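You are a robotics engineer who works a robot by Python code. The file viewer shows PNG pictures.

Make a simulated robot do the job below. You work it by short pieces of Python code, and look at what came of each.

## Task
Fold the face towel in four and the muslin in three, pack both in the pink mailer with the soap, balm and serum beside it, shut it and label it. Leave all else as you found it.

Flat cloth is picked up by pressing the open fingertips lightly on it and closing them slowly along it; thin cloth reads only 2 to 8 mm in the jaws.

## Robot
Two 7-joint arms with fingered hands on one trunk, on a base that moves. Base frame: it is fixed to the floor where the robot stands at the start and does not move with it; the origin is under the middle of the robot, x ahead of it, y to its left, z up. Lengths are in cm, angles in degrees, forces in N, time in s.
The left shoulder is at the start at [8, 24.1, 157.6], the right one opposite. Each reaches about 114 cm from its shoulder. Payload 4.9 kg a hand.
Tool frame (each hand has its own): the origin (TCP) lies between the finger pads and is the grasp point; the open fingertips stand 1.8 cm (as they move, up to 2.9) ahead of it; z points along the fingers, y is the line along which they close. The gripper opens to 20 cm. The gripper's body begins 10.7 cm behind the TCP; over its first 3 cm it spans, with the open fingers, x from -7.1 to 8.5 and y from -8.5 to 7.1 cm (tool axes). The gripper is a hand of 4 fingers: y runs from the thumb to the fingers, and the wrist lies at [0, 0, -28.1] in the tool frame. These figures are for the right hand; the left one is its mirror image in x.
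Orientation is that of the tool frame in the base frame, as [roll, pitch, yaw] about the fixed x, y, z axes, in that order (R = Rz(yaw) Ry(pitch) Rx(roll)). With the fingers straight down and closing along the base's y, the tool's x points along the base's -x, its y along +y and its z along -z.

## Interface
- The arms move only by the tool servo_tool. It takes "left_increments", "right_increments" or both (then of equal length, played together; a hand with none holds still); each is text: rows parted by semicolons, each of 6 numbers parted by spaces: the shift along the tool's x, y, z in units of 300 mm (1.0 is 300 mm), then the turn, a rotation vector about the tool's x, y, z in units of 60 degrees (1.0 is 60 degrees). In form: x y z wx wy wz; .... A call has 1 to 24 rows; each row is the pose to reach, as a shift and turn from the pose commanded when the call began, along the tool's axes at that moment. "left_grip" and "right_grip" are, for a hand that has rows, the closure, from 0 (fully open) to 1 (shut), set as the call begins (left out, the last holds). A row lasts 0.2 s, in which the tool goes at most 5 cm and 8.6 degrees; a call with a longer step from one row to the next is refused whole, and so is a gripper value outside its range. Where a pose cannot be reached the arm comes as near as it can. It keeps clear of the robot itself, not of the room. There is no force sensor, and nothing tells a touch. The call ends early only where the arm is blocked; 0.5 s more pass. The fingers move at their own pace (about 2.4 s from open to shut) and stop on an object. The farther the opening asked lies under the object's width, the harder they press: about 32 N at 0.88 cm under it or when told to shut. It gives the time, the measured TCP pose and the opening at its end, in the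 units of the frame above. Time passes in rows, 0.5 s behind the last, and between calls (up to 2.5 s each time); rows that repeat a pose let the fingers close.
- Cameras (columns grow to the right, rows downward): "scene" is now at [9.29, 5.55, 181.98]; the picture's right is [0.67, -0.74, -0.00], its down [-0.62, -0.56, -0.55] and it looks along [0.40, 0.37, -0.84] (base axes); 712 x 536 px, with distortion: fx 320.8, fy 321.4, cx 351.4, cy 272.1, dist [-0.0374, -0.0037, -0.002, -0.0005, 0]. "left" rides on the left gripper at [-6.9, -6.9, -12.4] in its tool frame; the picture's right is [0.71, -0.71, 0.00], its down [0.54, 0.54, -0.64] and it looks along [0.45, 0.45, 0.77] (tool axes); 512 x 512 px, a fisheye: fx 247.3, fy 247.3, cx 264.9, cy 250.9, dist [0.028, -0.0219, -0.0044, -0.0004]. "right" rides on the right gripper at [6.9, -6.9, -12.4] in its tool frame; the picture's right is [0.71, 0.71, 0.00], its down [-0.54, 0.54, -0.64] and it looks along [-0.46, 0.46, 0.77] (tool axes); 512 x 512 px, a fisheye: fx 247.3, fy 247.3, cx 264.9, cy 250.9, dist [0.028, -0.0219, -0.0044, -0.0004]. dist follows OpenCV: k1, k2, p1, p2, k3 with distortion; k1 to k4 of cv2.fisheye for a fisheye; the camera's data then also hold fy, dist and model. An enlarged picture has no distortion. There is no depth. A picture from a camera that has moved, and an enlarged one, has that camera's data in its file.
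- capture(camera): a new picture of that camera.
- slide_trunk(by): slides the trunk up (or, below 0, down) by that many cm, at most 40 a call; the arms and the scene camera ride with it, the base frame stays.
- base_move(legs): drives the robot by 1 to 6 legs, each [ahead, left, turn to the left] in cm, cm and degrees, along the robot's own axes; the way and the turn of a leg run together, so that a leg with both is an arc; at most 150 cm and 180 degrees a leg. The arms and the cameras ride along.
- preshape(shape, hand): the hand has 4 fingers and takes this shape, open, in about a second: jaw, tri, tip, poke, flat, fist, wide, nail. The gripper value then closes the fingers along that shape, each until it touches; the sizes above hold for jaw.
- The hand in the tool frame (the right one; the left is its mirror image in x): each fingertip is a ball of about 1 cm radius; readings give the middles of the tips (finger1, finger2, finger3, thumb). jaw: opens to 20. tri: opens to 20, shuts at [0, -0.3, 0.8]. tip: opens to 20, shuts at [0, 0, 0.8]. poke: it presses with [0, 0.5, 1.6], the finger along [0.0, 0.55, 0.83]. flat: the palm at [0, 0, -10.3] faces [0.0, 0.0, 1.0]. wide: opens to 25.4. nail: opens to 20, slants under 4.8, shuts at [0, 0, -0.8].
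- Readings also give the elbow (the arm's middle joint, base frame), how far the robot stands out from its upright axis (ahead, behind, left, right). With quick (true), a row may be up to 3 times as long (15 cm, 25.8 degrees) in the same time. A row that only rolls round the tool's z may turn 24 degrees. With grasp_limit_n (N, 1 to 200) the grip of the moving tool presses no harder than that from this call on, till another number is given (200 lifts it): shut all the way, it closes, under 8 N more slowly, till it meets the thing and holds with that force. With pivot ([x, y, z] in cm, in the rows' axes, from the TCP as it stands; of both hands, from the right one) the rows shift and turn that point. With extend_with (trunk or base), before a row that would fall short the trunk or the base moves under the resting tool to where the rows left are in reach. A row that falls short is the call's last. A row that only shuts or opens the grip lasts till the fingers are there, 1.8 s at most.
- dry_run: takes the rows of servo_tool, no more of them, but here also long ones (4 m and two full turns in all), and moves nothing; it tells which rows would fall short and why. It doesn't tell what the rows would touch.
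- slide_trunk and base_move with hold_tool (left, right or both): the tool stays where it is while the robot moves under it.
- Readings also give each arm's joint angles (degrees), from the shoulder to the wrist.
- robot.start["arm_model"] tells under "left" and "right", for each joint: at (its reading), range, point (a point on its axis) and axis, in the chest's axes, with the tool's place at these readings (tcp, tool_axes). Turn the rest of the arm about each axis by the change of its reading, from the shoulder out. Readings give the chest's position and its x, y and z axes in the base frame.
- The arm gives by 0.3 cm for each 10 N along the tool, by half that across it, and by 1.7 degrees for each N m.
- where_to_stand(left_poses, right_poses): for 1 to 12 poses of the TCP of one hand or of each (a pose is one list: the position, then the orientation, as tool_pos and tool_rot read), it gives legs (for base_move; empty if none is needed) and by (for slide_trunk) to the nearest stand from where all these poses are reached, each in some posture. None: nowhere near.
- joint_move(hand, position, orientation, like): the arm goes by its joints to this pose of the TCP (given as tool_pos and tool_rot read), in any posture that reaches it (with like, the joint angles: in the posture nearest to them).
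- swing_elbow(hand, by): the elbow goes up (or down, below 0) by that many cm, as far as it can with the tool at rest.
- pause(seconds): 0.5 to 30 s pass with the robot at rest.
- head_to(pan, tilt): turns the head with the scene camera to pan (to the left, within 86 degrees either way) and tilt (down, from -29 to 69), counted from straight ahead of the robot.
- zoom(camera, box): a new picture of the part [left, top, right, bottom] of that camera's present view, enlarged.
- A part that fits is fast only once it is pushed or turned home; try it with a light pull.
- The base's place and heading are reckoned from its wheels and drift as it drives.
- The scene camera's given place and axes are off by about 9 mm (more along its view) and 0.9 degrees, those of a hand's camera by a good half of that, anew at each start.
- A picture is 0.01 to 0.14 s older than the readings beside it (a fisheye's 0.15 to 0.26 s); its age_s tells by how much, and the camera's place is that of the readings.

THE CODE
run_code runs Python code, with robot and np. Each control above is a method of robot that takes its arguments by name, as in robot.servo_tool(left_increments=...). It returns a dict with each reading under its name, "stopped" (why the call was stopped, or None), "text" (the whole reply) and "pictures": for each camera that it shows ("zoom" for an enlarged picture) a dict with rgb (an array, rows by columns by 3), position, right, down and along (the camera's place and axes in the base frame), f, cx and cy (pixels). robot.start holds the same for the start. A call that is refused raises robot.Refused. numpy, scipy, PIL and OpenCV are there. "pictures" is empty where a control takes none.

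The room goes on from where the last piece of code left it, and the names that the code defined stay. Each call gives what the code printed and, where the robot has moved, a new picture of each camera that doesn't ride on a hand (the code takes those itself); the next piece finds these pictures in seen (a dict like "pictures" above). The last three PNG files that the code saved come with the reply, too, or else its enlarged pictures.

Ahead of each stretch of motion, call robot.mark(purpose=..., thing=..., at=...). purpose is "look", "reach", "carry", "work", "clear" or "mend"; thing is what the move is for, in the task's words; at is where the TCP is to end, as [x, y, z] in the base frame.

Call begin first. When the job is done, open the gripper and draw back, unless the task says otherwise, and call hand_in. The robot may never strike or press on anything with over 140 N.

Request:
begin()

```text
The code runs in /workdir/runs/start0.
clock: 0.0
left_tool_pos: [50.61, 63.35, 102.63]
left_tool_rot: [-179.9, -0.1, 180.0]
left_width: 20.0
left_shape: jaw
left_fingertips: [[-11.03, 0.07, 0.74], [0.02, 11.01, 0.85], [11.06, 0.0, 0.77], [0.03, -10.99, 0.78]]
left_joint angles: [26.0, 20.2, 21.2, 96.8, -7.9, -115.4, 40.6]
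left_elbow: [24.41, 34.04, 117.07]
right_tool_pos: [49.55, 0.47, 97.89]
right_tool_rot: [-179.9, 0.0, 180.0]
right_width: 19.99
right_shape: jaw
right_fingertips: [[10.88, -0.01, 0.8], [0.01, 10.96, 0.83], [-10.87, -0.08, 0.84], [-0.01, -11.01, 0.84]]
right_joint angles: [-21.7, 5.6, -9.4, 107.9, 1.0, -113.3, -58.5]
right_elbow: [15.43, -20.41, 113.58]
trunk travel left (down, up): [-59.4, 24.6]
robot x, y, heading: [-0.12, 0.28, 0.2]
stands out: [62.7, 30.0, 75.3, 34.0]
chest position: [0.43, 0.28, 157.58]
chest axes: [[1.0, 0.0, -0.0031], [0.0, 1.0, -0.0017], [0.0031, 0.0017, 1.0]]
head pan, tilt: [42.4, 56.5]
at 0 s; pictures: scene
```

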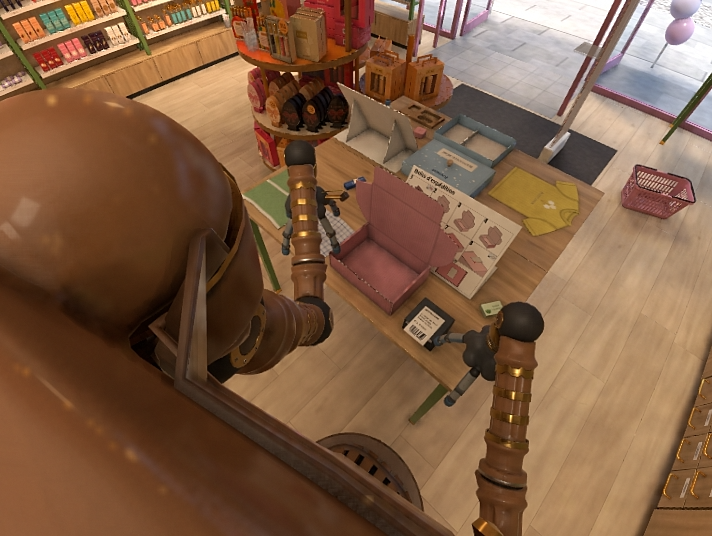

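```python
from PIL import Image
import json
print(robot.start.keys())
print(robot.start['arm_model'])
p=robot.start['pictures']['scene']
print({k:v for k,v in p.items() if k!='rgb'})
def save(p,n): Image.fromarray(p['rgb']).save(n)
z=robot.zoom(camera='scene',box=[230,120,410,300]); print(z['text']); save(z['pictures']['zoom'],'z1.png'); z1=z['pictures']['zoom']
z=robot.zoom(camera='scene',box=[320,150,530,360]); save(z['pictures']['zoom'],'z2.png'); z2=z['pictures']['zoom']
z=robot.zoom(camera='scene',box=[320,60,620,300]); save(z['pictures']['zoom'],'z3.png'); z3=z['pictures']['zoom']
```

```text
dict_keys(['stopped', 'text', 'clock', 'left_tool_pos', 'left_tool_rot', 'left_width', 'left_shape', 'left_fingertips', 'left_joint angles', 'left_elbow', 'right_tool_pos', 'right_tool_rot', 'right_width', 'right_shape', 'right_fingertips', 'right_joint angles', 'right_elbow', 'trunk travel left (down, up)', 'robot x, y, heading', 'stands out', 'chest position', 'chest axes', 'head pan, tilt', 'pictures', 'arm_model'])
{'left': {'at': [25.95, 20.17, 21.2, 96.8, -7.86, -115.4, 40.63], 'range': [[-107.0, 107.0], [-66.0, 124.0], [-147.0, 147.0], [2.0, 147.0], [-164.0, 164.0], [-115.0, 115.0], [-172.0, 172.0]], 'point': [[7.48, 23.8, 11.11], [7.51, 23.82, 0.08], [11.71, 25.87, -12.5], [24.1, 33.57, -40.5], [33.44, 43.59, -38.47], [49.89, 62.8, -26.31], [49.93, 62.82, -33.31]], 'axis': [[-0.0031, -0.0017, 1.0], [0.4377, -0.8991, -0.0002], [-0.3129, -0.1525, 0.9374], [0.7129, -0.6899, 0.1257], [-0.5862, -0.6846, -0.4333], [0.7588, -0.6513, 0.0025], [-0.005, -0.002, 1.0]], 'slides': [False, False, False, False, False, False, False], 'tcp': [50.03, 62.86, -54.38], 'tool_axes': [[-1.0, 0.0001, -0.005], [0.0001, 1.0, 0.002], [0.005, 0.002, -1.0]]}, 'right': {'at': [-21.74, 5.63, -9.41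, 107.89, 0.97, -113.32, -58.5], 'range': [[-107.0, 107.0], [-66.0, 124.0], [-147.0, 147.0], [2.0, 147.0], [-164.0, 164.0], [-115.0, 115.0], [-172.0, 172.0]], 'point': [[7.48, -24.39, 11.03], [7.51, -24.37, 0.0], [8.78, -23.86, -13.35], [15.25, -20.53, -44.08], [27.02, -13.4, -42.57], [48.94, 0.03, -31.31], [48.98, 0.05, -38.31]], 'axis': [[0.0031, 0.0017, -1.0], [0.3704, -0.9289, -0.0005], [0.0943, 0.0381, -0.9948], [0.5165, -0.8562, 0.0162], [0.781, 0.4787, 0.4011], [0.5224, -0.8527, 0.0006], [0.0052, 0.0025, -1.0]], 'slides': [False, False, False, False, False, False, False], 'tcp': [49.09, 0.1, -59.38], 'tool_axes': [[-1.0, 0.0001, -0.0052], [0.0001, 1.0, 0.0025], [0.0052, 0.0025, -1.0]]}}
{'position': array([  9.29,   5.55, 181.98]), 'right': array([ 0.6747, -0.7381, -0.0008]), 'down': array([-0.6175, -0.5638, -0.5485]), 'along': array([ 0.4044,  0.3706, -0.8362]), 'f': 320.8, 'cx': 351.4, 'cy': 272.1, 'fy': 321.4, 'dist': array([-0.0374, -0.0037, -0.002 , -0.0005,  0.    ]), 'model': 'radial', 'age_s': 0.038}
2.97 times; it has an f, cx and cy of its own
at 0 s; pictures: z1.png, z2.png, z3.png
```

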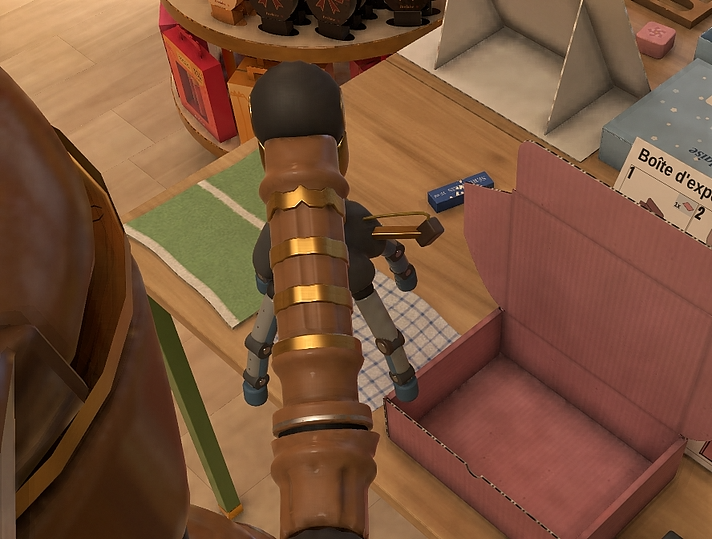

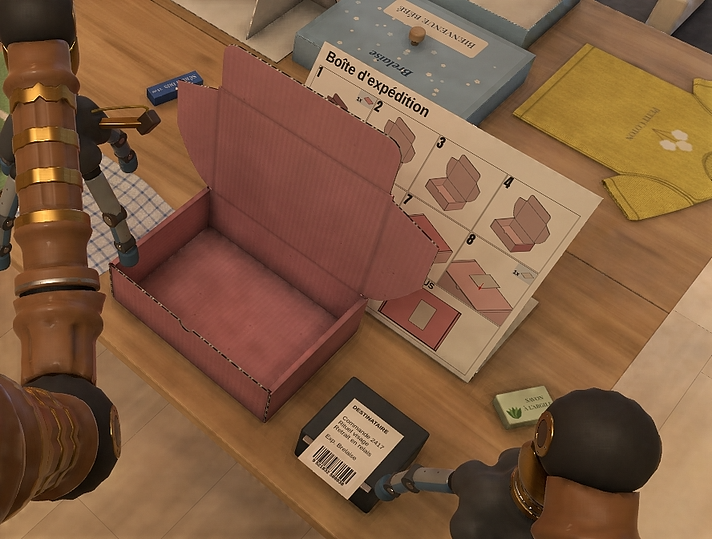

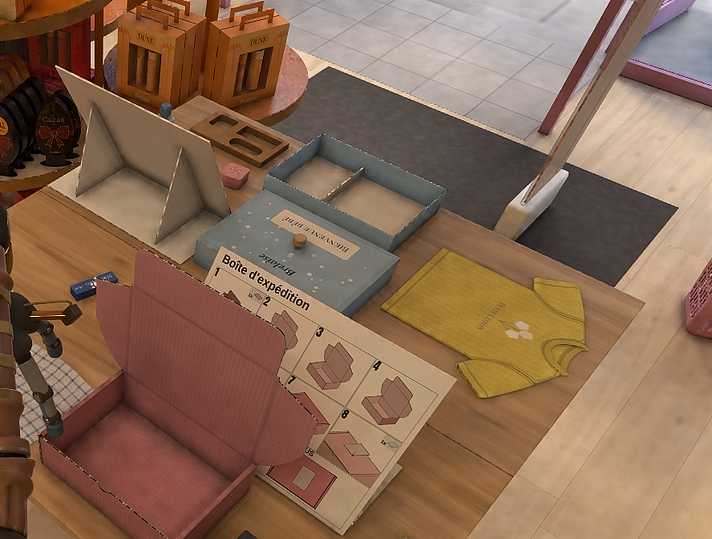

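```python
l=robot.capture(camera='left')['pictures']['left']; save(l,'l.png'); l0=l
r=robot.capture(camera='right')['pictures']['right']; save(r,'r.png'); r0=r
z=robot.zoom(camera='scene',box=[405,160,525,305]); save(z['pictures']['zoom'],'z1.png')
for q in (l,r): print({k:v for k,v in q.items() if k!='rgb'})
```

```text
{'position': array([ 57.41,  56.29, 115.08]), 'right': array([-0.7067, -0.7075,  0.0016]), 'down': array([-0.5415,  0.5423,  0.6424]), 'along': array([-0.4554,  0.4531, -0.7664]), 'f': 247.3, 'cx': 264.9, 'cy': 250.9, 'fy': 247.3, 'dist': array([ 0.028 , -0.0219, -0.0044, -0.0004]), 'model': 'fisheye', 'age_s': 0.224}
{'position': array([ 42.85,  -6.53, 110.23]), 'right': array([-7.072e-01,  7.071e-01,  6.000e-04]), 'down': array([0.5421, 0.5416, 0.6425]), 'along': array([ 0.454 ,  0.4547, -0.7662]), 'f': 247.3, 'cx': 264.9, 'cy': 250.9, 'fy': 247.3, 'dist': array([ 0.028 , -0.0219, -0.0044, -0.0004]), 'model': 'fisheye', 'age_s': 0.191}
at 0 s; pictures: l.png, r.png, z1.png
```

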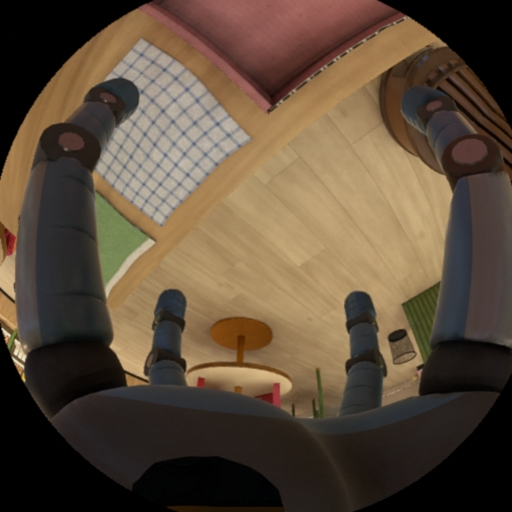

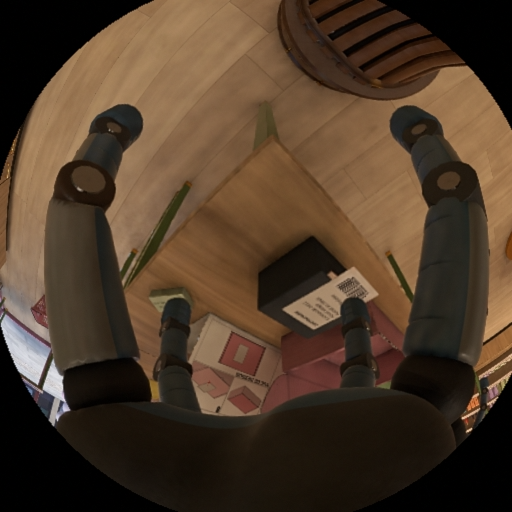

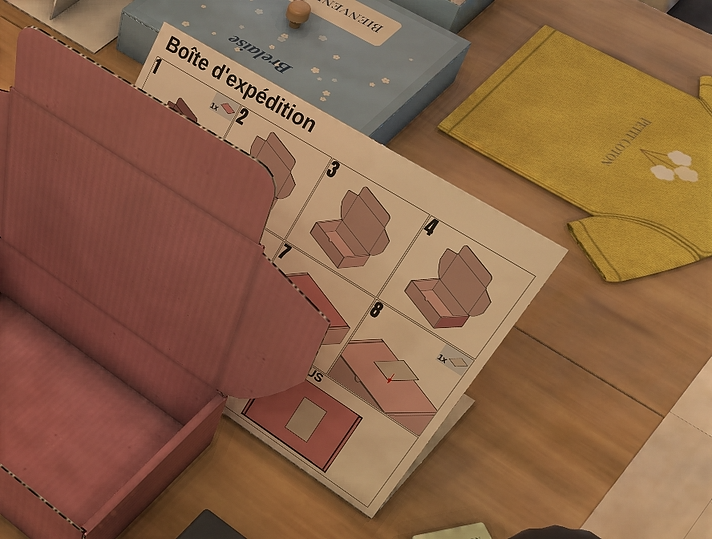

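```python
import cv2
from scipy.spatial.transform import Rotation as Rot
np.set_printoptions(precision=2,suppress=True,linewidth=150)
def Rcam(p):
    R=np.array([p['right'],p['down'],p['along']],float)
    u,s,vt=np.linalg.svd(R); return u@vt
def Kof(p): return np.array([[p['f'],0,p['cx']],[0,p.get('fy',p['f']),p['cy']],[0,0,1.]])
def ray(p,uv):
    uv=np.array(uv,float).reshape(1,1,2); m=p.get('model')
    if m=='fisheye':
        x=(uv[0,0,0]-p['cx'])/p['f']; y=(uv[0,0,1]-p['cy'])/p['fy']; td=np.hypot(x,y); k=p['dist']; t=td
        for i in range(20): t=td/(1+k[0]*t**2+k[1]*t**4+k[2]*t**6+k[3]*t**8)
        d=np.array([np.sin(t)*x/max(td,1e-9),np.sin(t)*y/max(td,1e-9),np.cos(t)])
    elif m=='radial' and p.get('dist') is not None:
        n=cv2.undistortPoints(uv,Kof(p),np.array(p['dist'],float))[0,0]; d=np.array([n[0],n[1],1])
    else:
        d=np.array([(uv[0,0,0]-p['cx'])/p['f'],(uv[0,0,1]-p['cy'])/p.get('fy',p['f']),1])
    d=Rcam(p).T@d; return np.array(p['position'],float),d/np.linalg.norm(d)
def proj(p,P):
    P=np.atleast_2d(np.array(P,float)); c=(P-p['position'])@Rcam(p).T; m=p.get('model')
    if m=='fisheye':
        r=np.hypot(c[:,0],c[:,1]); t=np.arctan2(r,c[:,2]); k=p['dist']; td=t*(1+k[0]*t**2+k[1]*t**4+k[2]*t**6+k[3]*t**8)
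        x=c[:,0]/np.maximum(r,1e-9)*td; y=c[:,1]/np.maximum(r,1e-9)*td
    else:
        x=c[:,0]/c[:,2]; y=c[:,1]/c[:,2]
        if m=='radial' and p.get('dist') is not None:
            k=p['dist']; r2=x*x+y*y; f=1+k[0]*r2+k[1]*r2**2+k[4]*r2**3
            x,y=x*f+2*k[2]*x*y+k[3]*(r2+2*x*x), y*f+k[2]*(r2+2*y*y)+2*k[3]*x*y
    return np.stack([x*p['f']+p['cx'],y*p.get('fy',p['f'])+p['cy']],1)
def onz(p,uv,z):
    o,d=ray(p,uv); return o+d*(z-o[2])/d[2]
def tri(*obs):
    A=np.zeros((3,3));b=np.zeros(3);rs=[ray(p,uv) for p,uv in obs]
    for o,d in rs:
        M=np.eye(3)-np.outer(d,d);A+=M;b+=M@o
    X=np.linalg.solve(A,b)
    return X,[round(float(np.linalg.norm(np.cross(X-o,d))),2) for o,d in rs]
s0=robot.start['pictures']['scene']
print({k:v for k,v in z1.items() if k!='rgb'})
print('box front left top',tri((z1,(385,400)),(l0,(269,110))))
print('muslin corner',tri((z1,(374,410)),(l0,(250,140))))
print('towel corner',tri((z1,(233,327)),(l0,(156,242))))
print('table corner',tri((s0,(448,392)),(r0,(274,138))))
for n,b in enumerate([[335,165,380,205],[395,95,455,150],[470,285,520,330]]):
    z=robot.zoom(camera='scene',box=b); save(z['pictures']['zoom'],f'z{n}.png')
```

```text
{'position': array([  9.29,   5.55, 181.98]), 'right': array([ 0.67, -0.74, -0.  ]), 'down': array([-0.62, -0.56, -0.55]), 'along': array([ 0.4 ,  0.37, -0.84]), 'f': 951.6, 'cx': 450.4, 'cy': 455.2, 'age_s': 0.038}
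box front left top (array([54.76, 58.26, 88.89]), [0.2, 0.2])
muslin corner (array([54.02, 61.52, 85.35]), [1.53, 1.53])
towel corner (array([53.1 , 86.63, 82.64]), [0.71, 0.71])
table corner (array([46.97, -0.68, 79.11]), [0.65, 0.65])
at 0 s; pictures: z0.png, z1.png, z2.png
```

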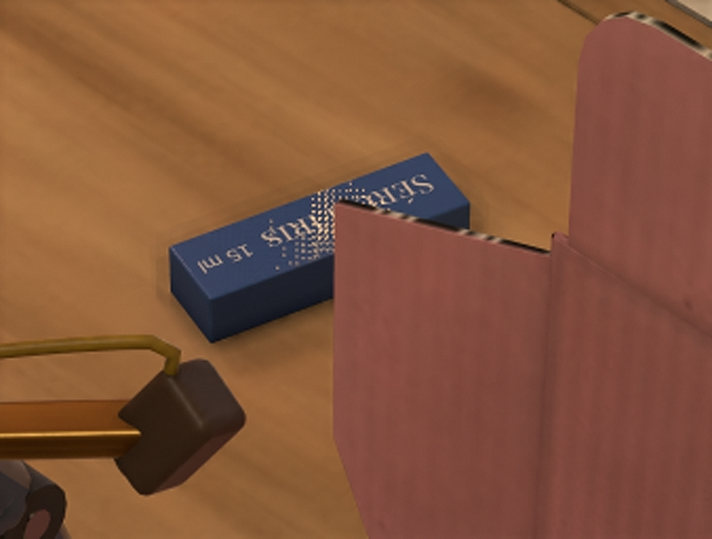

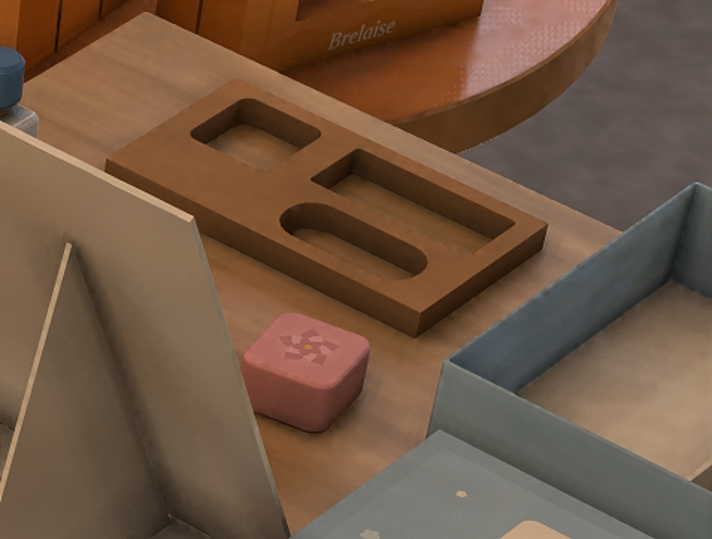

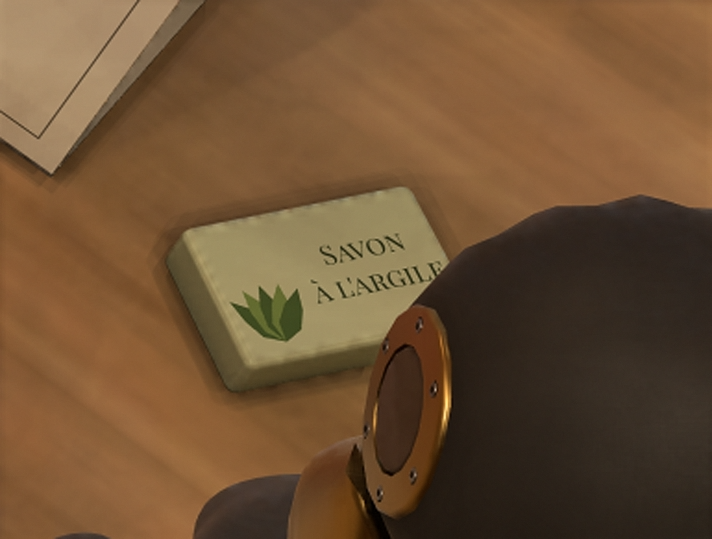

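```python
zl1=robot.zoom(camera='left',box=[40,0,300,260])['pictures']['zoom']; save(zl1,'z0.png')
zl2=robot.zoom(camera='left',box=[0,150,180,330])['pictures']['zoom']; save(zl2,'z1.png')
zr1=robot.zoom(camera='right',box=[130,220,410,430])['pictures']['zoom']; save(zr1,'z2.png')
```

```text
at 0 s; pictures: z0.png, z1.png, z2.png
```

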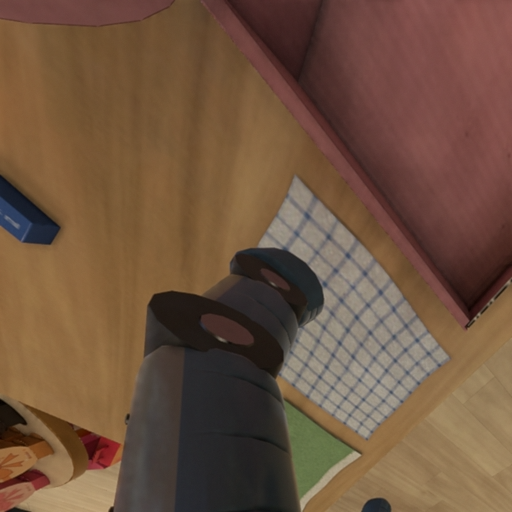

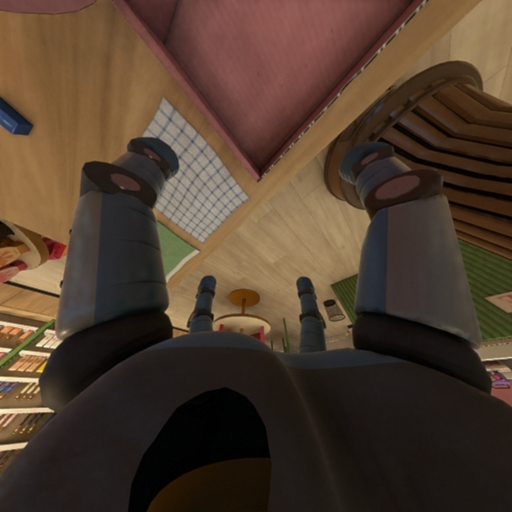

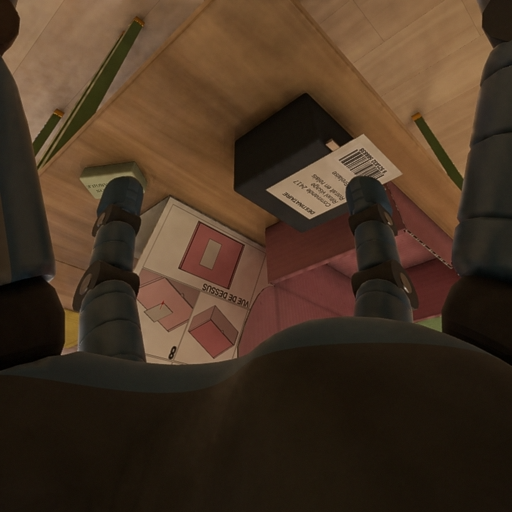

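```python
def Rof(rot): return Rot.from_euler('xyz',rot,degrees=True).as_matrix()
def tips(st,h):
    return np.array(st[h+'_tool_pos'])+np.array(st[h+'_fingertips'])@Rof(st[h+'_tool_rot']).T
def draw(p,pts,name,rad=1.0,scale=1,col=(0,255,0),lines=None):
    im=np.ascontiguousarray(p['rgb'].copy())
    if scale!=1: im=cv2.resize(im,None,fx=scale,fy=scale,interpolation=cv2.INTER_CUBIC)
    for P in pts:
        uv=(proj(p,P)[0]+0.5)*scale-0.5; r=p['f']*rad/np.linalg.norm(np.array(P)-p['position'])*scale
        cv2.circle(im,(int(round(uv[0]*8)),int(round(uv[1]*8))),int(max(r,1)*8),col,1,cv2.LINE_AA,3)
    for L in (lines or []):
        L=np.array(L,float); Q=np.concatenate([np.linspace(L[i],L[i+1],20) for i in range(len(L)-1)])
        uv=(proj(p,Q)+0.5)*scale-0.5
        cv2.polylines(im,[np.round(uv*8).astype(np.int32)],False,(0,255,255),1,cv2.LINE_AA,3)
    Image.fromarray(im).save(name)
def Z(box,cam='scene',name=None):
    z=robot.zoom(camera=cam,box=[int(b) for b in box])['pictures']['zoom']
    if name: save(z,name)
    return z
st=robot.start
za=Z([265,195,385,285]); draw(za,tips(st,'left'),'z0.png')
zb=Z([395,300,535,410]); draw(zb,tips(st,'right'),'z1.png')
draw(l0,tips(st,'left'),'z2.png',scale=2)
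```

```text
at 0 s; pictures: z0.png, z1.png, z2.png
```

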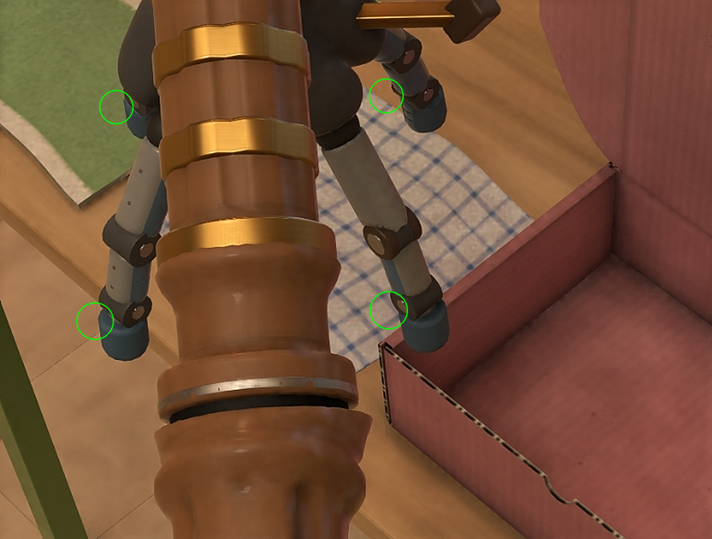

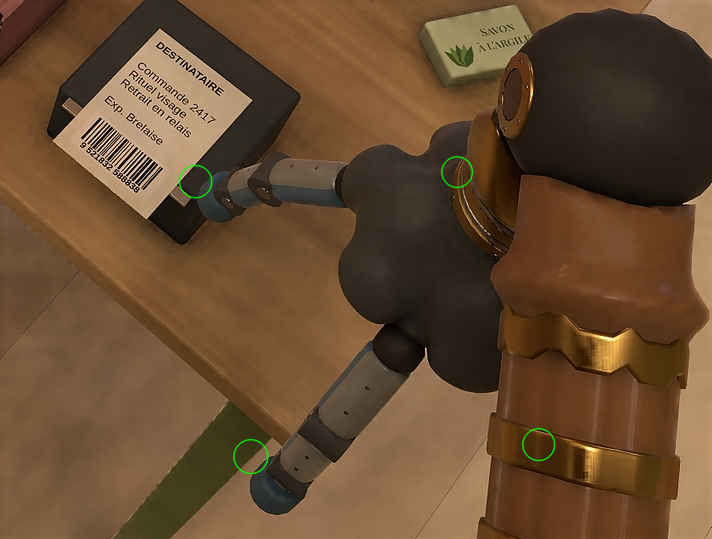

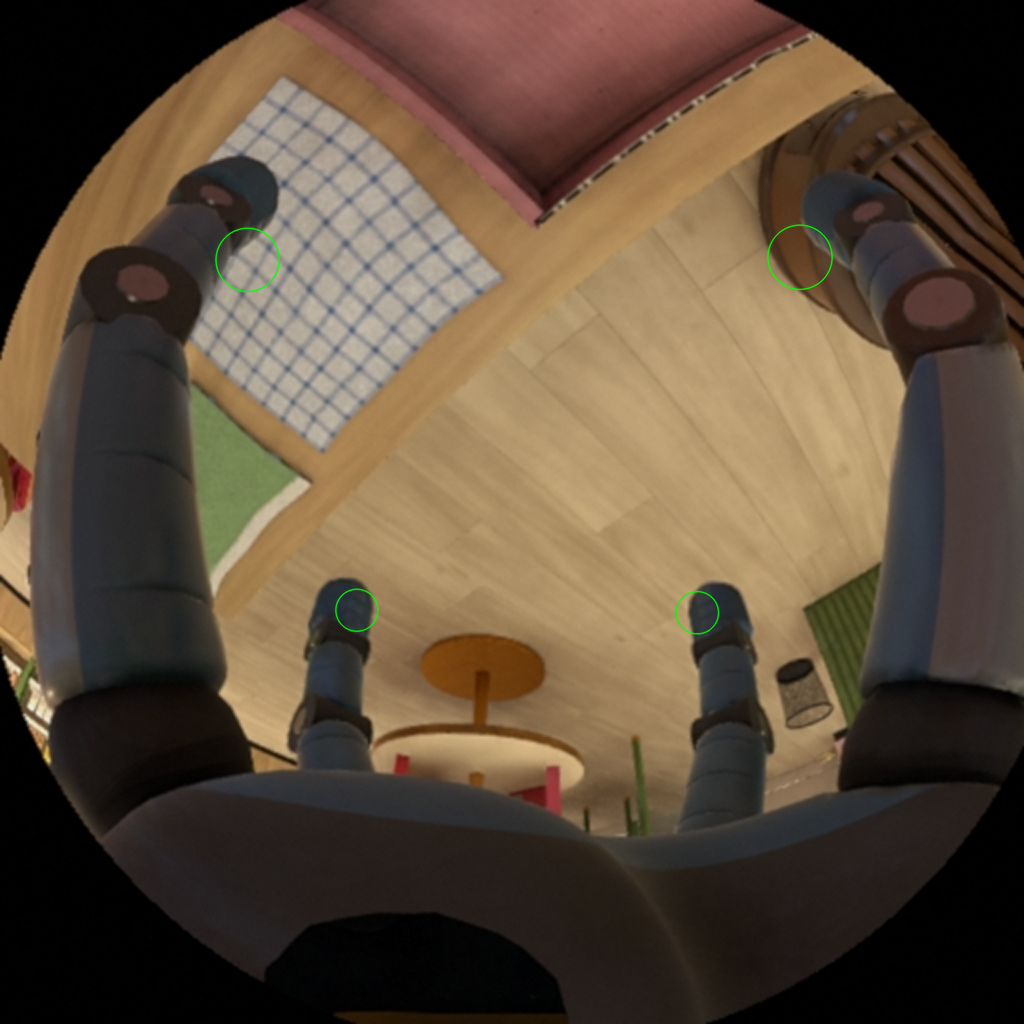

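```python
# rough positions
for n,uv,z in [('box FL top',(385,400),89),('box BL top',(502,308),89),('towel FR',(233,327),81),('towel FL',(125,226),81),('serum',(460,195),83)]:
    print(n,onz(z1,uv,z))
for n,uv,z in [('box FR top',(270,392),89),('box BR top',(365,295),89),('box FR bot',(266,420),81),('box FL bot',(112,297),81),('soap',(525,405),83),('card',(468,381),81)]:
    print(n,onz(z2,uv,z))
print('label corners')
print(tri((zb,(159,29)),(zr1,(309,220))))
print(tri((zb,(252,98)),(zr1,(266,190))))
print(tri((zb,(146,219)),(zr1,(362,134))))
print(tri((zb,(53,144)),(zr1,(403,174))))
print('wing', tri((z1,(465,183)),(z2,(177,82))))
print('box BL',tri((z1,(502,308)),(zl2,(113,0))))
print(robot.where_to_stand(left_poses=[[55,112,82,180,0,180],[80,112,82,180,0,180],[55,82,82,180,0,180],[78,82,82,180,0,180]],right_poses=[[55,87,82,180,0,180],[80,87,82,180,0,180],[55,62,82,180,0,180],[78,62,82,180,0,180]]))
```

```text
box FL top [54.82 58.04 89.  ]
box BL top [75.68 57.25 89.  ]
towel FR [53.47 87.06 81.  ]
towel FL [ 55.55 114.42  81.  ]
serum [92.96 80.17 83.  ]
box FR top [54.24 28.58 89.  ]
box BR top [75.06 28.26 89.  ]
box FR bot [54.35 28.28 81.  ]
box FL bot [54.68 58.2  81.  ]
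soap [78.94  3.26 83.  ]
card [78.32 11.02 81.  ]
label corners
(array([59.23, 19.61, 91.84]), [0.01, 0.01])
(array([58.83, 12.32, 92.17]), [0.14, 0.14])
(array([48.36, 12.68, 91.64]), [0.32, 0.32])
(array([48.51, 19.94, 91.43]), [0.31, 0.31])
wing (array([  9.29,   5.55, 181.98]), [0.0, 0.0])
box BL (array([76.87, 58.03, 87.74]), [0.24, 0.24])
{'stopped': None, 'text': 'legs: [[45.0, 60.0, 0.0]]\nby: -10.0', 'legs': [[45.0, 60.0, 0.0]], 'by': -10.0, 'pictures': {}}
at 0 s; pictures: scene
```

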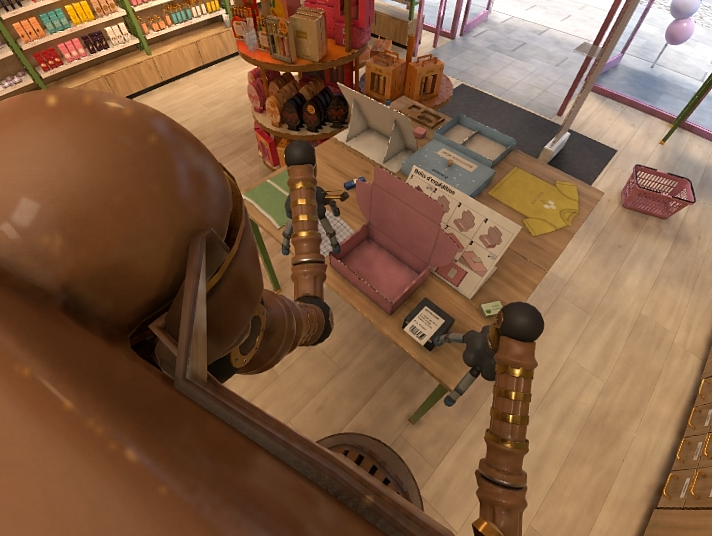

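```python
print(tri((z1,(195,75)),(zl1,(100,450))))
for uv,z in [((262,165),10),((248,110),70),((248,110),50),((248,110),90),((236,45),100),((236,45),120)]: print(uv,z,onz(s0,uv,z))
AM=robot.start['arm_model']
def fk(h,q,allp=False):
    m=AM[h]; T=np.eye(4); pts=[]
    for i in range(7):
        a=np.array(m['axis'][i]);a/=np.linalg.norm(a); p=np.array(m['point'][i])
        pts.append(T[:3,:3]@p+T[:3,3])
        R=Rot.from_rotvec(a*np.radians(q[i]-m['at'][i])).as_matrix()
        M=np.eye(4);M[:3,:3]=R;M[:3,3]=p-R@p; T=T@M
    P=T[:3,:3]@np.array(m['tcp'])+T[:3,3]; R=T[:3,:3]@np.array(m['tool_axes']).T
    return (P,R,np.array(pts)) if allp else (P,R)
from scipy.optimize import least_squares
def ik(h,P,R,q0,chest):
    Pc=np.array(P)-np.array(chest); rg=np.array(AM[h]['range']); q0=np.clip(q0,rg[:,0]+.01,rg[:,1]-.01)
    def f(q):
        p,r=fk(h,q); return np.r_[p-Pc,Rot.from_matrix(r@R.T).as_rotvec()*30,(q-q0)*0.002]
    s=least_squares(f,q0,bounds=(rg[:,0],rg[:,1])); return s.x,np.linalg.norm(s.fun[:6])
def Rdown(yaw):  # fingers down; tool y points at heading (90+yaw) deg
    return Rot.from_euler('z',yaw,degrees=True).as_matrix()@np.diag([-1.,1,-1])
for h,Ps in [('left',[[55,114,82],[82,114,82],[55,82,82],[78,82,82],[93,80,83]]),('right',[[54,87,82],[82,87,82],[55,62,82],[78,62,82],[65,45,85]])]:
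    for P in Ps:
        q,e=ik(h,P,Rdown(0),np.array(st[h+'_joint angles']),[8.4,86,157.6]); print(h,P,q.round(0),round(e,2))
```

```text
(array([104.05, 160.66,  62.05]), [2.84, 2.84])
(262, 165) 10 [120.56 207.52  10.  ]
(248, 110) 70 [109.75 186.4   70.  ]
(248, 110) 50 [127.7 218.7  50. ]
(248, 110) 90 [ 91.81 154.1   90.  ]
(236, 45) 100 [121.45 201.02 100.  ]
(236, 45) 120 [ 94.09 153.34 120.  ]
left [55, 114, 82] [ 11.  -8.  -4. 100.  -1. -92.  83.] 0.0
left [82, 114, 82] [ -4.  31.  16.  50.  -8. -80.  82.] 0.0
left [55, 82, 82] [-20.   3. -17.  88.   1. -91. 127.] 0.0
left [78, 82, 82] [-30.  35.  14.  43.  -8. -77. 110.] 0.0
left [93, 80, 83] [-23.  54.  12.  11. -10. -57. 110.] 6.71
right [54, 87, 82] [-23.   0. -11.  92.   0. -92. -56.] 0.0
right [82, 87, 82] [-19.  42.  -7.  30.   5. -71. -68.] 0.0
right [55, 62, 82] [-11.  -9.   9. 100.   1. -92. -88.] 0.0
right [78, 62, 82] [  1.  23.  -3.  61.   1. -85. -89.] 0.0
right [65, 45, 85] [  10.    8.   10.   87.   -2.  -95. -110.] 0.0
at 0 s; pictures: none, as the robot has not moved
```

```python
robot.mark(purpose='reach',thing='face towel',at=[58.5,86.5,98])
r=robot.base_move(legs=[[9,86,0]]); print(r['text'])
r=robot.head_to(pan=0,tilt=58); print(r['text']); st=r
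```

```text
clock: 5.4
left_tool_pos: [59.01, 147.4, 102.69]
left_tool_rot: [-179.9, -0.1, -179.9]
left_width: 20.0
left_shape: jaw
left_fingertips: [[-11.03, 0.07, 0.74], [0.02, 11.01, 0.85], [11.06, 0.0, 0.77], [0.03, -10.99, 0.78]]
left_joint angles: [25.9, 20.2, 21.2, 96.8, -7.9, -115.5, 40.7]
left_elbow: [33.1, 118.12, 116.94]
right_tool_pos: [58.23, 84.53, 97.95]
right_tool_rot: [-179.9, 0.0, -179.9]
right_width: 19.99
right_shape: jaw
right_fingertips: [[10.88, -0.01, 0.8], [0.01, 10.96, 0.83], [-10.87, -0.08, 0.84], [-0.01, -11.01, 0.84]]
right_joint angles: [-21.7, 5.7, -9.4, 107.9, 1.0, -113.4, -58.5]
right_elbow: [24.54, 63.79, 113.65]
trunk travel left (down, up): [-59.4, 24.6]
robot x, y, heading: [8.57, 84.09, -0.0]
stands out: [62.7, 30.0, 75.2, 34.1]
chest position: [8.96, 84.33, 157.65]
chest axes: [[1.0, 0.0027, -0.0031], [-0.0027, 1.0, -0.001], [0.0031, 0.001, 1.0]]
head pan, tilt: [42.4, 56.5]
clock: 6.9
left_tool_pos: [59.09, 147.47, 102.59]
left_tool_rot: [-179.9, -0.1, -179.9]
left_width: 20.0
left_shape: jaw
left_fingertips: [[-11.03, 0.07, 0.74], [0.02, 11.01, 0.85], [11.06, 0.0, 0.77], [0.03, -10.99, 0.78]]
left_joint angles: [26.0, 20.2, 21.2, 96.7, -7.9, -115.4, 40.6]
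left_elbow: [32.86, 118.06, 117.0]
right_tool_pos: [58.29, 84.65, 97.92]
right_tool_rot: [-179.9, 0.0, -179.9]
right_width: 19.99
right_shape: jaw
right_fingertips: [[10.88, -0.01, 0.8], [0.01, 10.96, 0.83], [-10.87, -0.08, 0.84], [-0.01, -11.01, 0.84]]
right_joint angles: [-21.7, 5.7, -9.4, 107.8, 1.0, -113.4, -58.5]
right_elbow: [24.49, 63.71, 113.74]
trunk travel left (down, up): [-59.4, 24.6]
robot x, y, heading: [8.56, 84.09, -0.0]
stands out: [62.7, 30.0, 75.3, 34.0]
chest position: [8.96, 84.42, 157.65]
chest axes: [[1.0, 0.0027, -0.0031], [-0.0027, 1.0, -0.0017], [0.0031, 0.0018, 1.0]]
head pan, tilt: [0.1, 58.0]
at 7 s; pictures: scene
```

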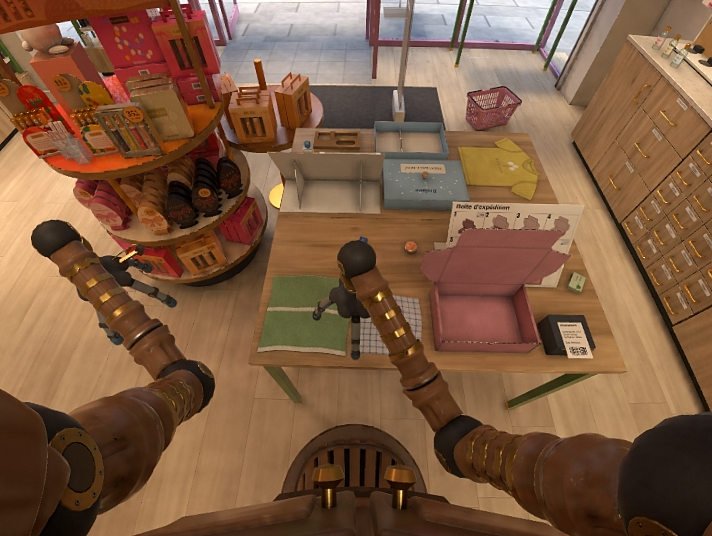

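```python
s1=seen['scene']
za=Z([240,250,440,380],name='z0.png'); zb=Z([410,190,610,370],name='z1.png'); zc=Z([340,220,430,280],name='z2.png')
r1=robot.capture(camera='right')['pictures']['right']; l1=robot.capture(camera='left')['pictures']['left']
save(r1,'r.png')
print({k:v for k,v in s1.items() if k!='rgb'})
```

```text
{'position': array([ 19.69,  84.48, 181.78]), 'right': array([ 0., -1.,  0.]), 'down': array([-0.85, -0.  , -0.53]), 'along': array([ 0.53,  0.  , -0.85]), 'f': 320.8, 'cx': 351.4, 'cy': 272.1, 'fy': 321.4, 'dist': array([-0.04, -0.  , -0.  , -0.  ,  0.  ]), 'model': 'radial', 'age_s': 0.036}
at 7 s; pictures: z1.png, z2.png, r.png
```

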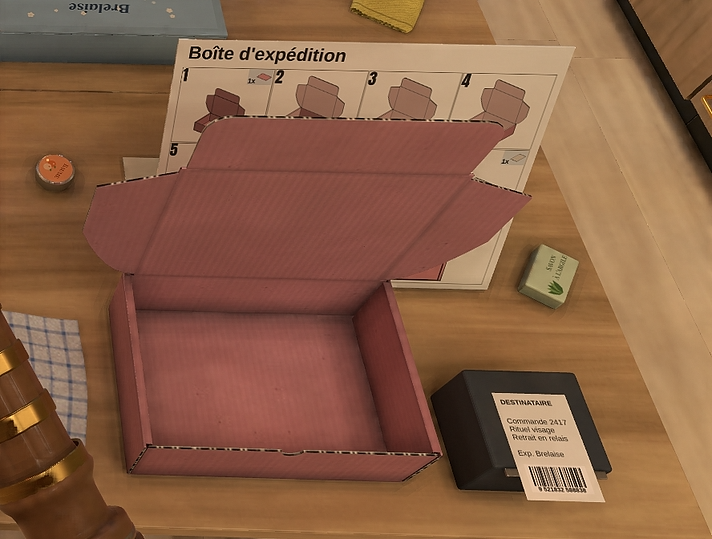

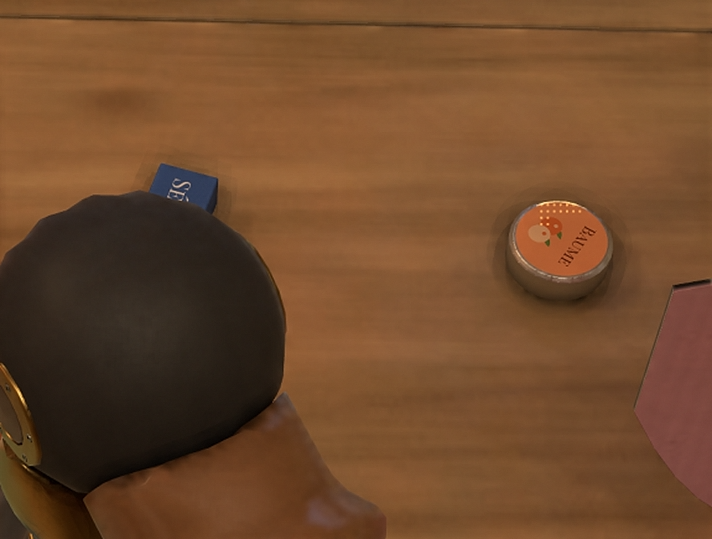

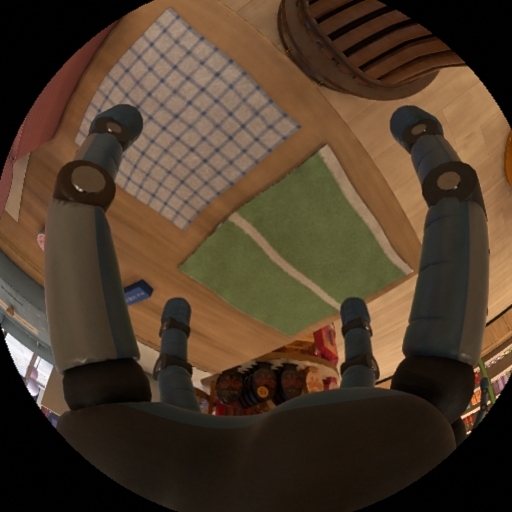

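View /workdir/runs/start0/z0.png

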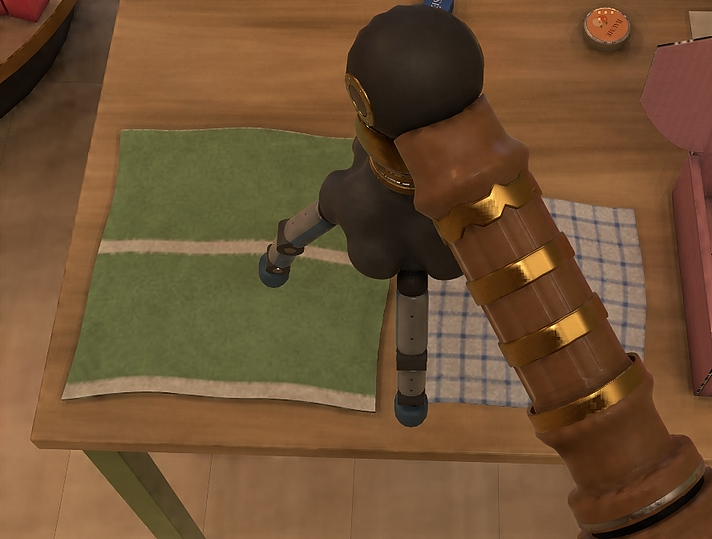

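```python
def crops(items,name,half=16,sc=8,cols=4,gain=1.0):
    tiles=[]
    for i,(p,uv) in enumerate(items):
        u,v=uv; n=2*half*sc
        M=np.array([[sc,0,n/2-u*sc],[0,sc,n/2-v*sc]],float)
        t=cv2.warpAffine(np.ascontiguousarray(p['rgb']),M,(n,n),flags=cv2.INTER_CUBIC)
        t=np.clip(t.astype(float)*gain,0,255).astype(np.uint8)
        c=n//2
        for a,b in [((c-12,c),(c-4,c)),((c+4,c),(c+12,c)),((c,c-12),(c,c-4)),((c,c+4),(c,c+12))]: cv2.line(t,a,b,(0,255,0),1)
        cv2.putText(t,f'{i}: {u:.0f},{v:.0f}',(3,14),0,0.45,(255,255,0),1); cv2.rectangle(t,(0,0),(n-1,n-1),(255,255,255),1)
        tiles.append(t)
    while len(tiles)%cols: tiles.append(tiles[0]*0)
    Image.fromarray(np.vstack([np.hstack(tiles[i:i+cols]) for i in range(0,len(tiles),cols)])).save(name)
za1,zb1,zc1=za,zb,zc
crops([(r1,(327,144)),(r1,(413,271)),(r1,(180,268)),(r1,(291,336)),(r1,(170,8)),(r1,(300,128)),(r1,(184,229)),(r1,(76,138)),
       (l0,(251,140)),(l0,(162,226)),(l0,(142,38)),(l0,(156,242)),(za1,(62,399)),(za1,(375,411)),(za1,(121,129)),(za1,(634,209))],'z0.png')
crops([(r1,(122,122)),(r1,(410,127)),(r1,(176,310)),(r1,(354,310)),(l0,(122,95)),(l0,(418,103)),(l0,(171,302)),(l0,(359,304))],'z1.png',half=32,sc=4,gain=1.6)
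zd1=Z([90,270,200,355]); print(proj(zd1,tips(st,'left')),proj(za1,tips(st,'right')))
draw(zd1,tips(st,'left'),'z2.png')
```

```text
[[340.37  -7.53]
 [ 15.94 197.87]
 [158.51 430.91]
 [497.64 198.33]] [[394.29 390.53]
 [260.38 260.17]
 [395.92 145.39]
 [529.46 260.54]]
at 7 s; pictures: z0.png, z1.png, z2.png
```

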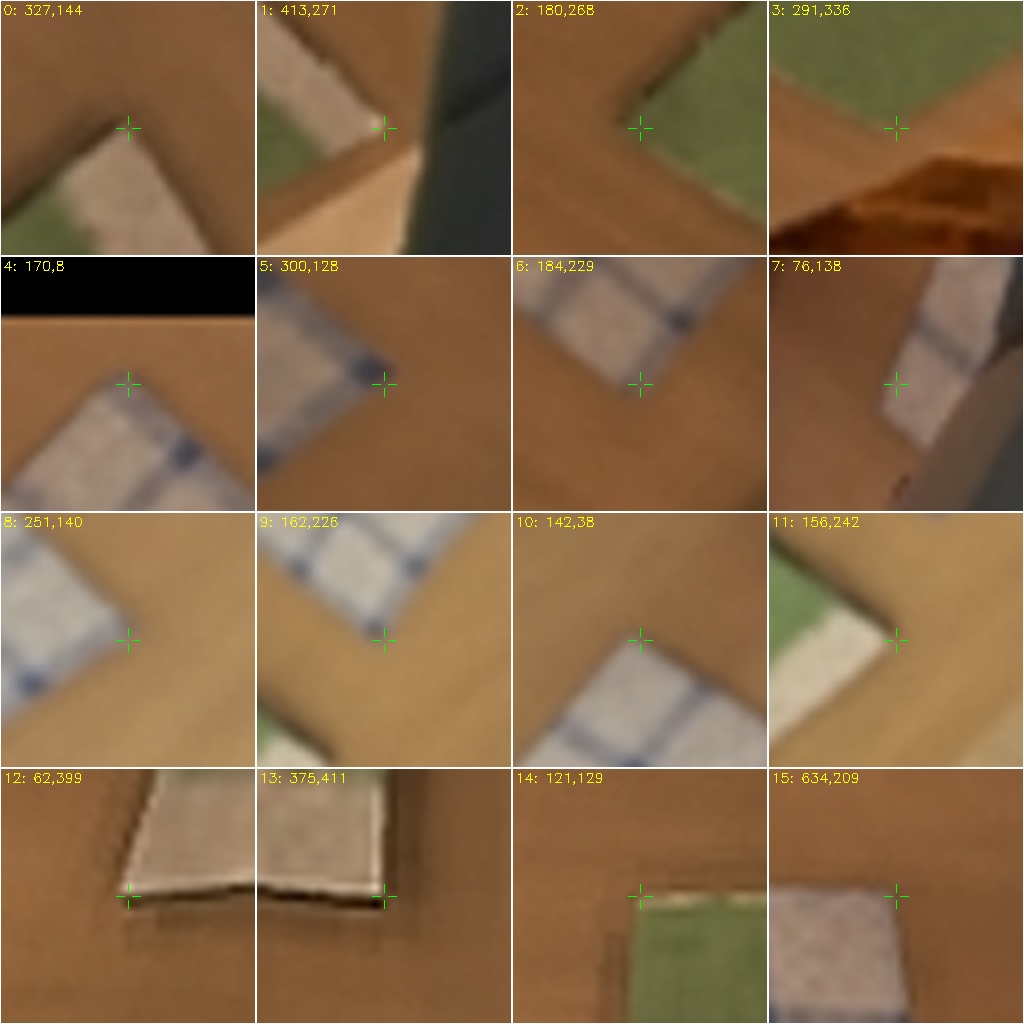

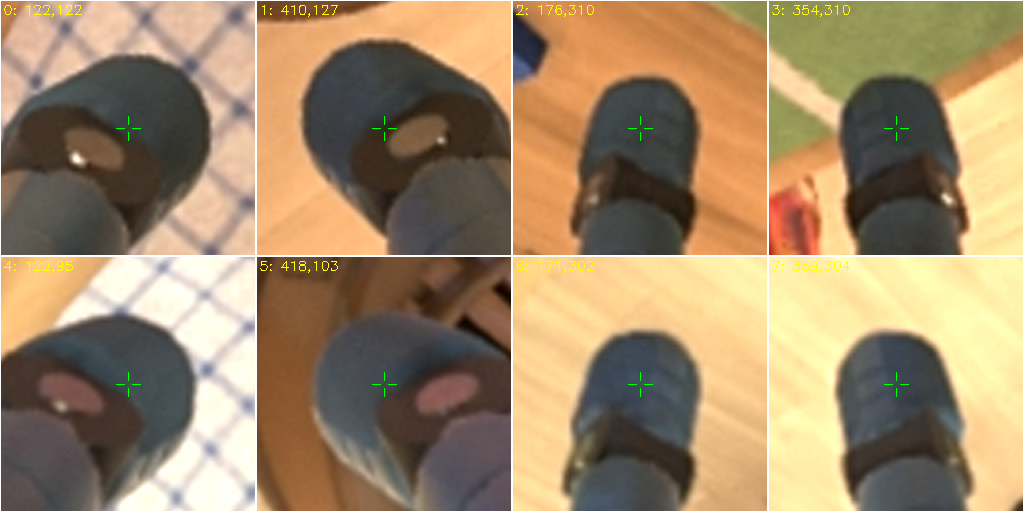

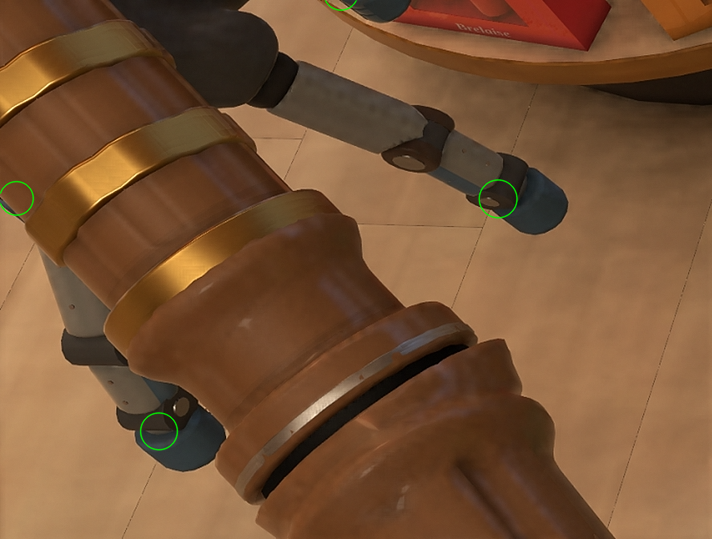

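```python
crops([(z2,(354,398)),(z2,(403,434)),(z2,(347,500)),(z2,(298,459)),
       (zb1,(492,393)),(zb1,(565,394)),(zb1,(605,502)),(zb1,(527,500)),
       (zr1,(309,220)),(zr1,(266,190)),(zr1,(362,134)),(zr1,(403,174)),
       (z2,(602,198)),(z2,(326,41)),(zb1,(575,47)),(zb1,(179,39))],'z0.png',gain=1.3)
crops([(z1,(385,400)),(z1,(502,308)),(z2,(270,392)),(z2,(365,295)),
       (zb1,(146,445)),(zb1,(124,274)),(zb1,(441,454)),(zb1,(390,281)),
       (l0,(269,112)),(z2,(266,420)),(zb1,(404,481)),(zb1,(127,473)),
       (z1,(465,183)),(zb1,(96,186)),(z2,(438,248)),(zb1,(532,196))],'z1.png',gain=1.5,half=21,sc=6)
crops([(z1,(233,327)),(z1,(125,226)),(z1,(374,410)),(z1,(122,218)),(za1,(30,441)),(s1,(626,371)),(s0,(448,392)),(r0,(274,138))],'z2.png',gain=1.3)
```

```text
at 7 s; pictures: z0.png, z1.png, z2.png
```

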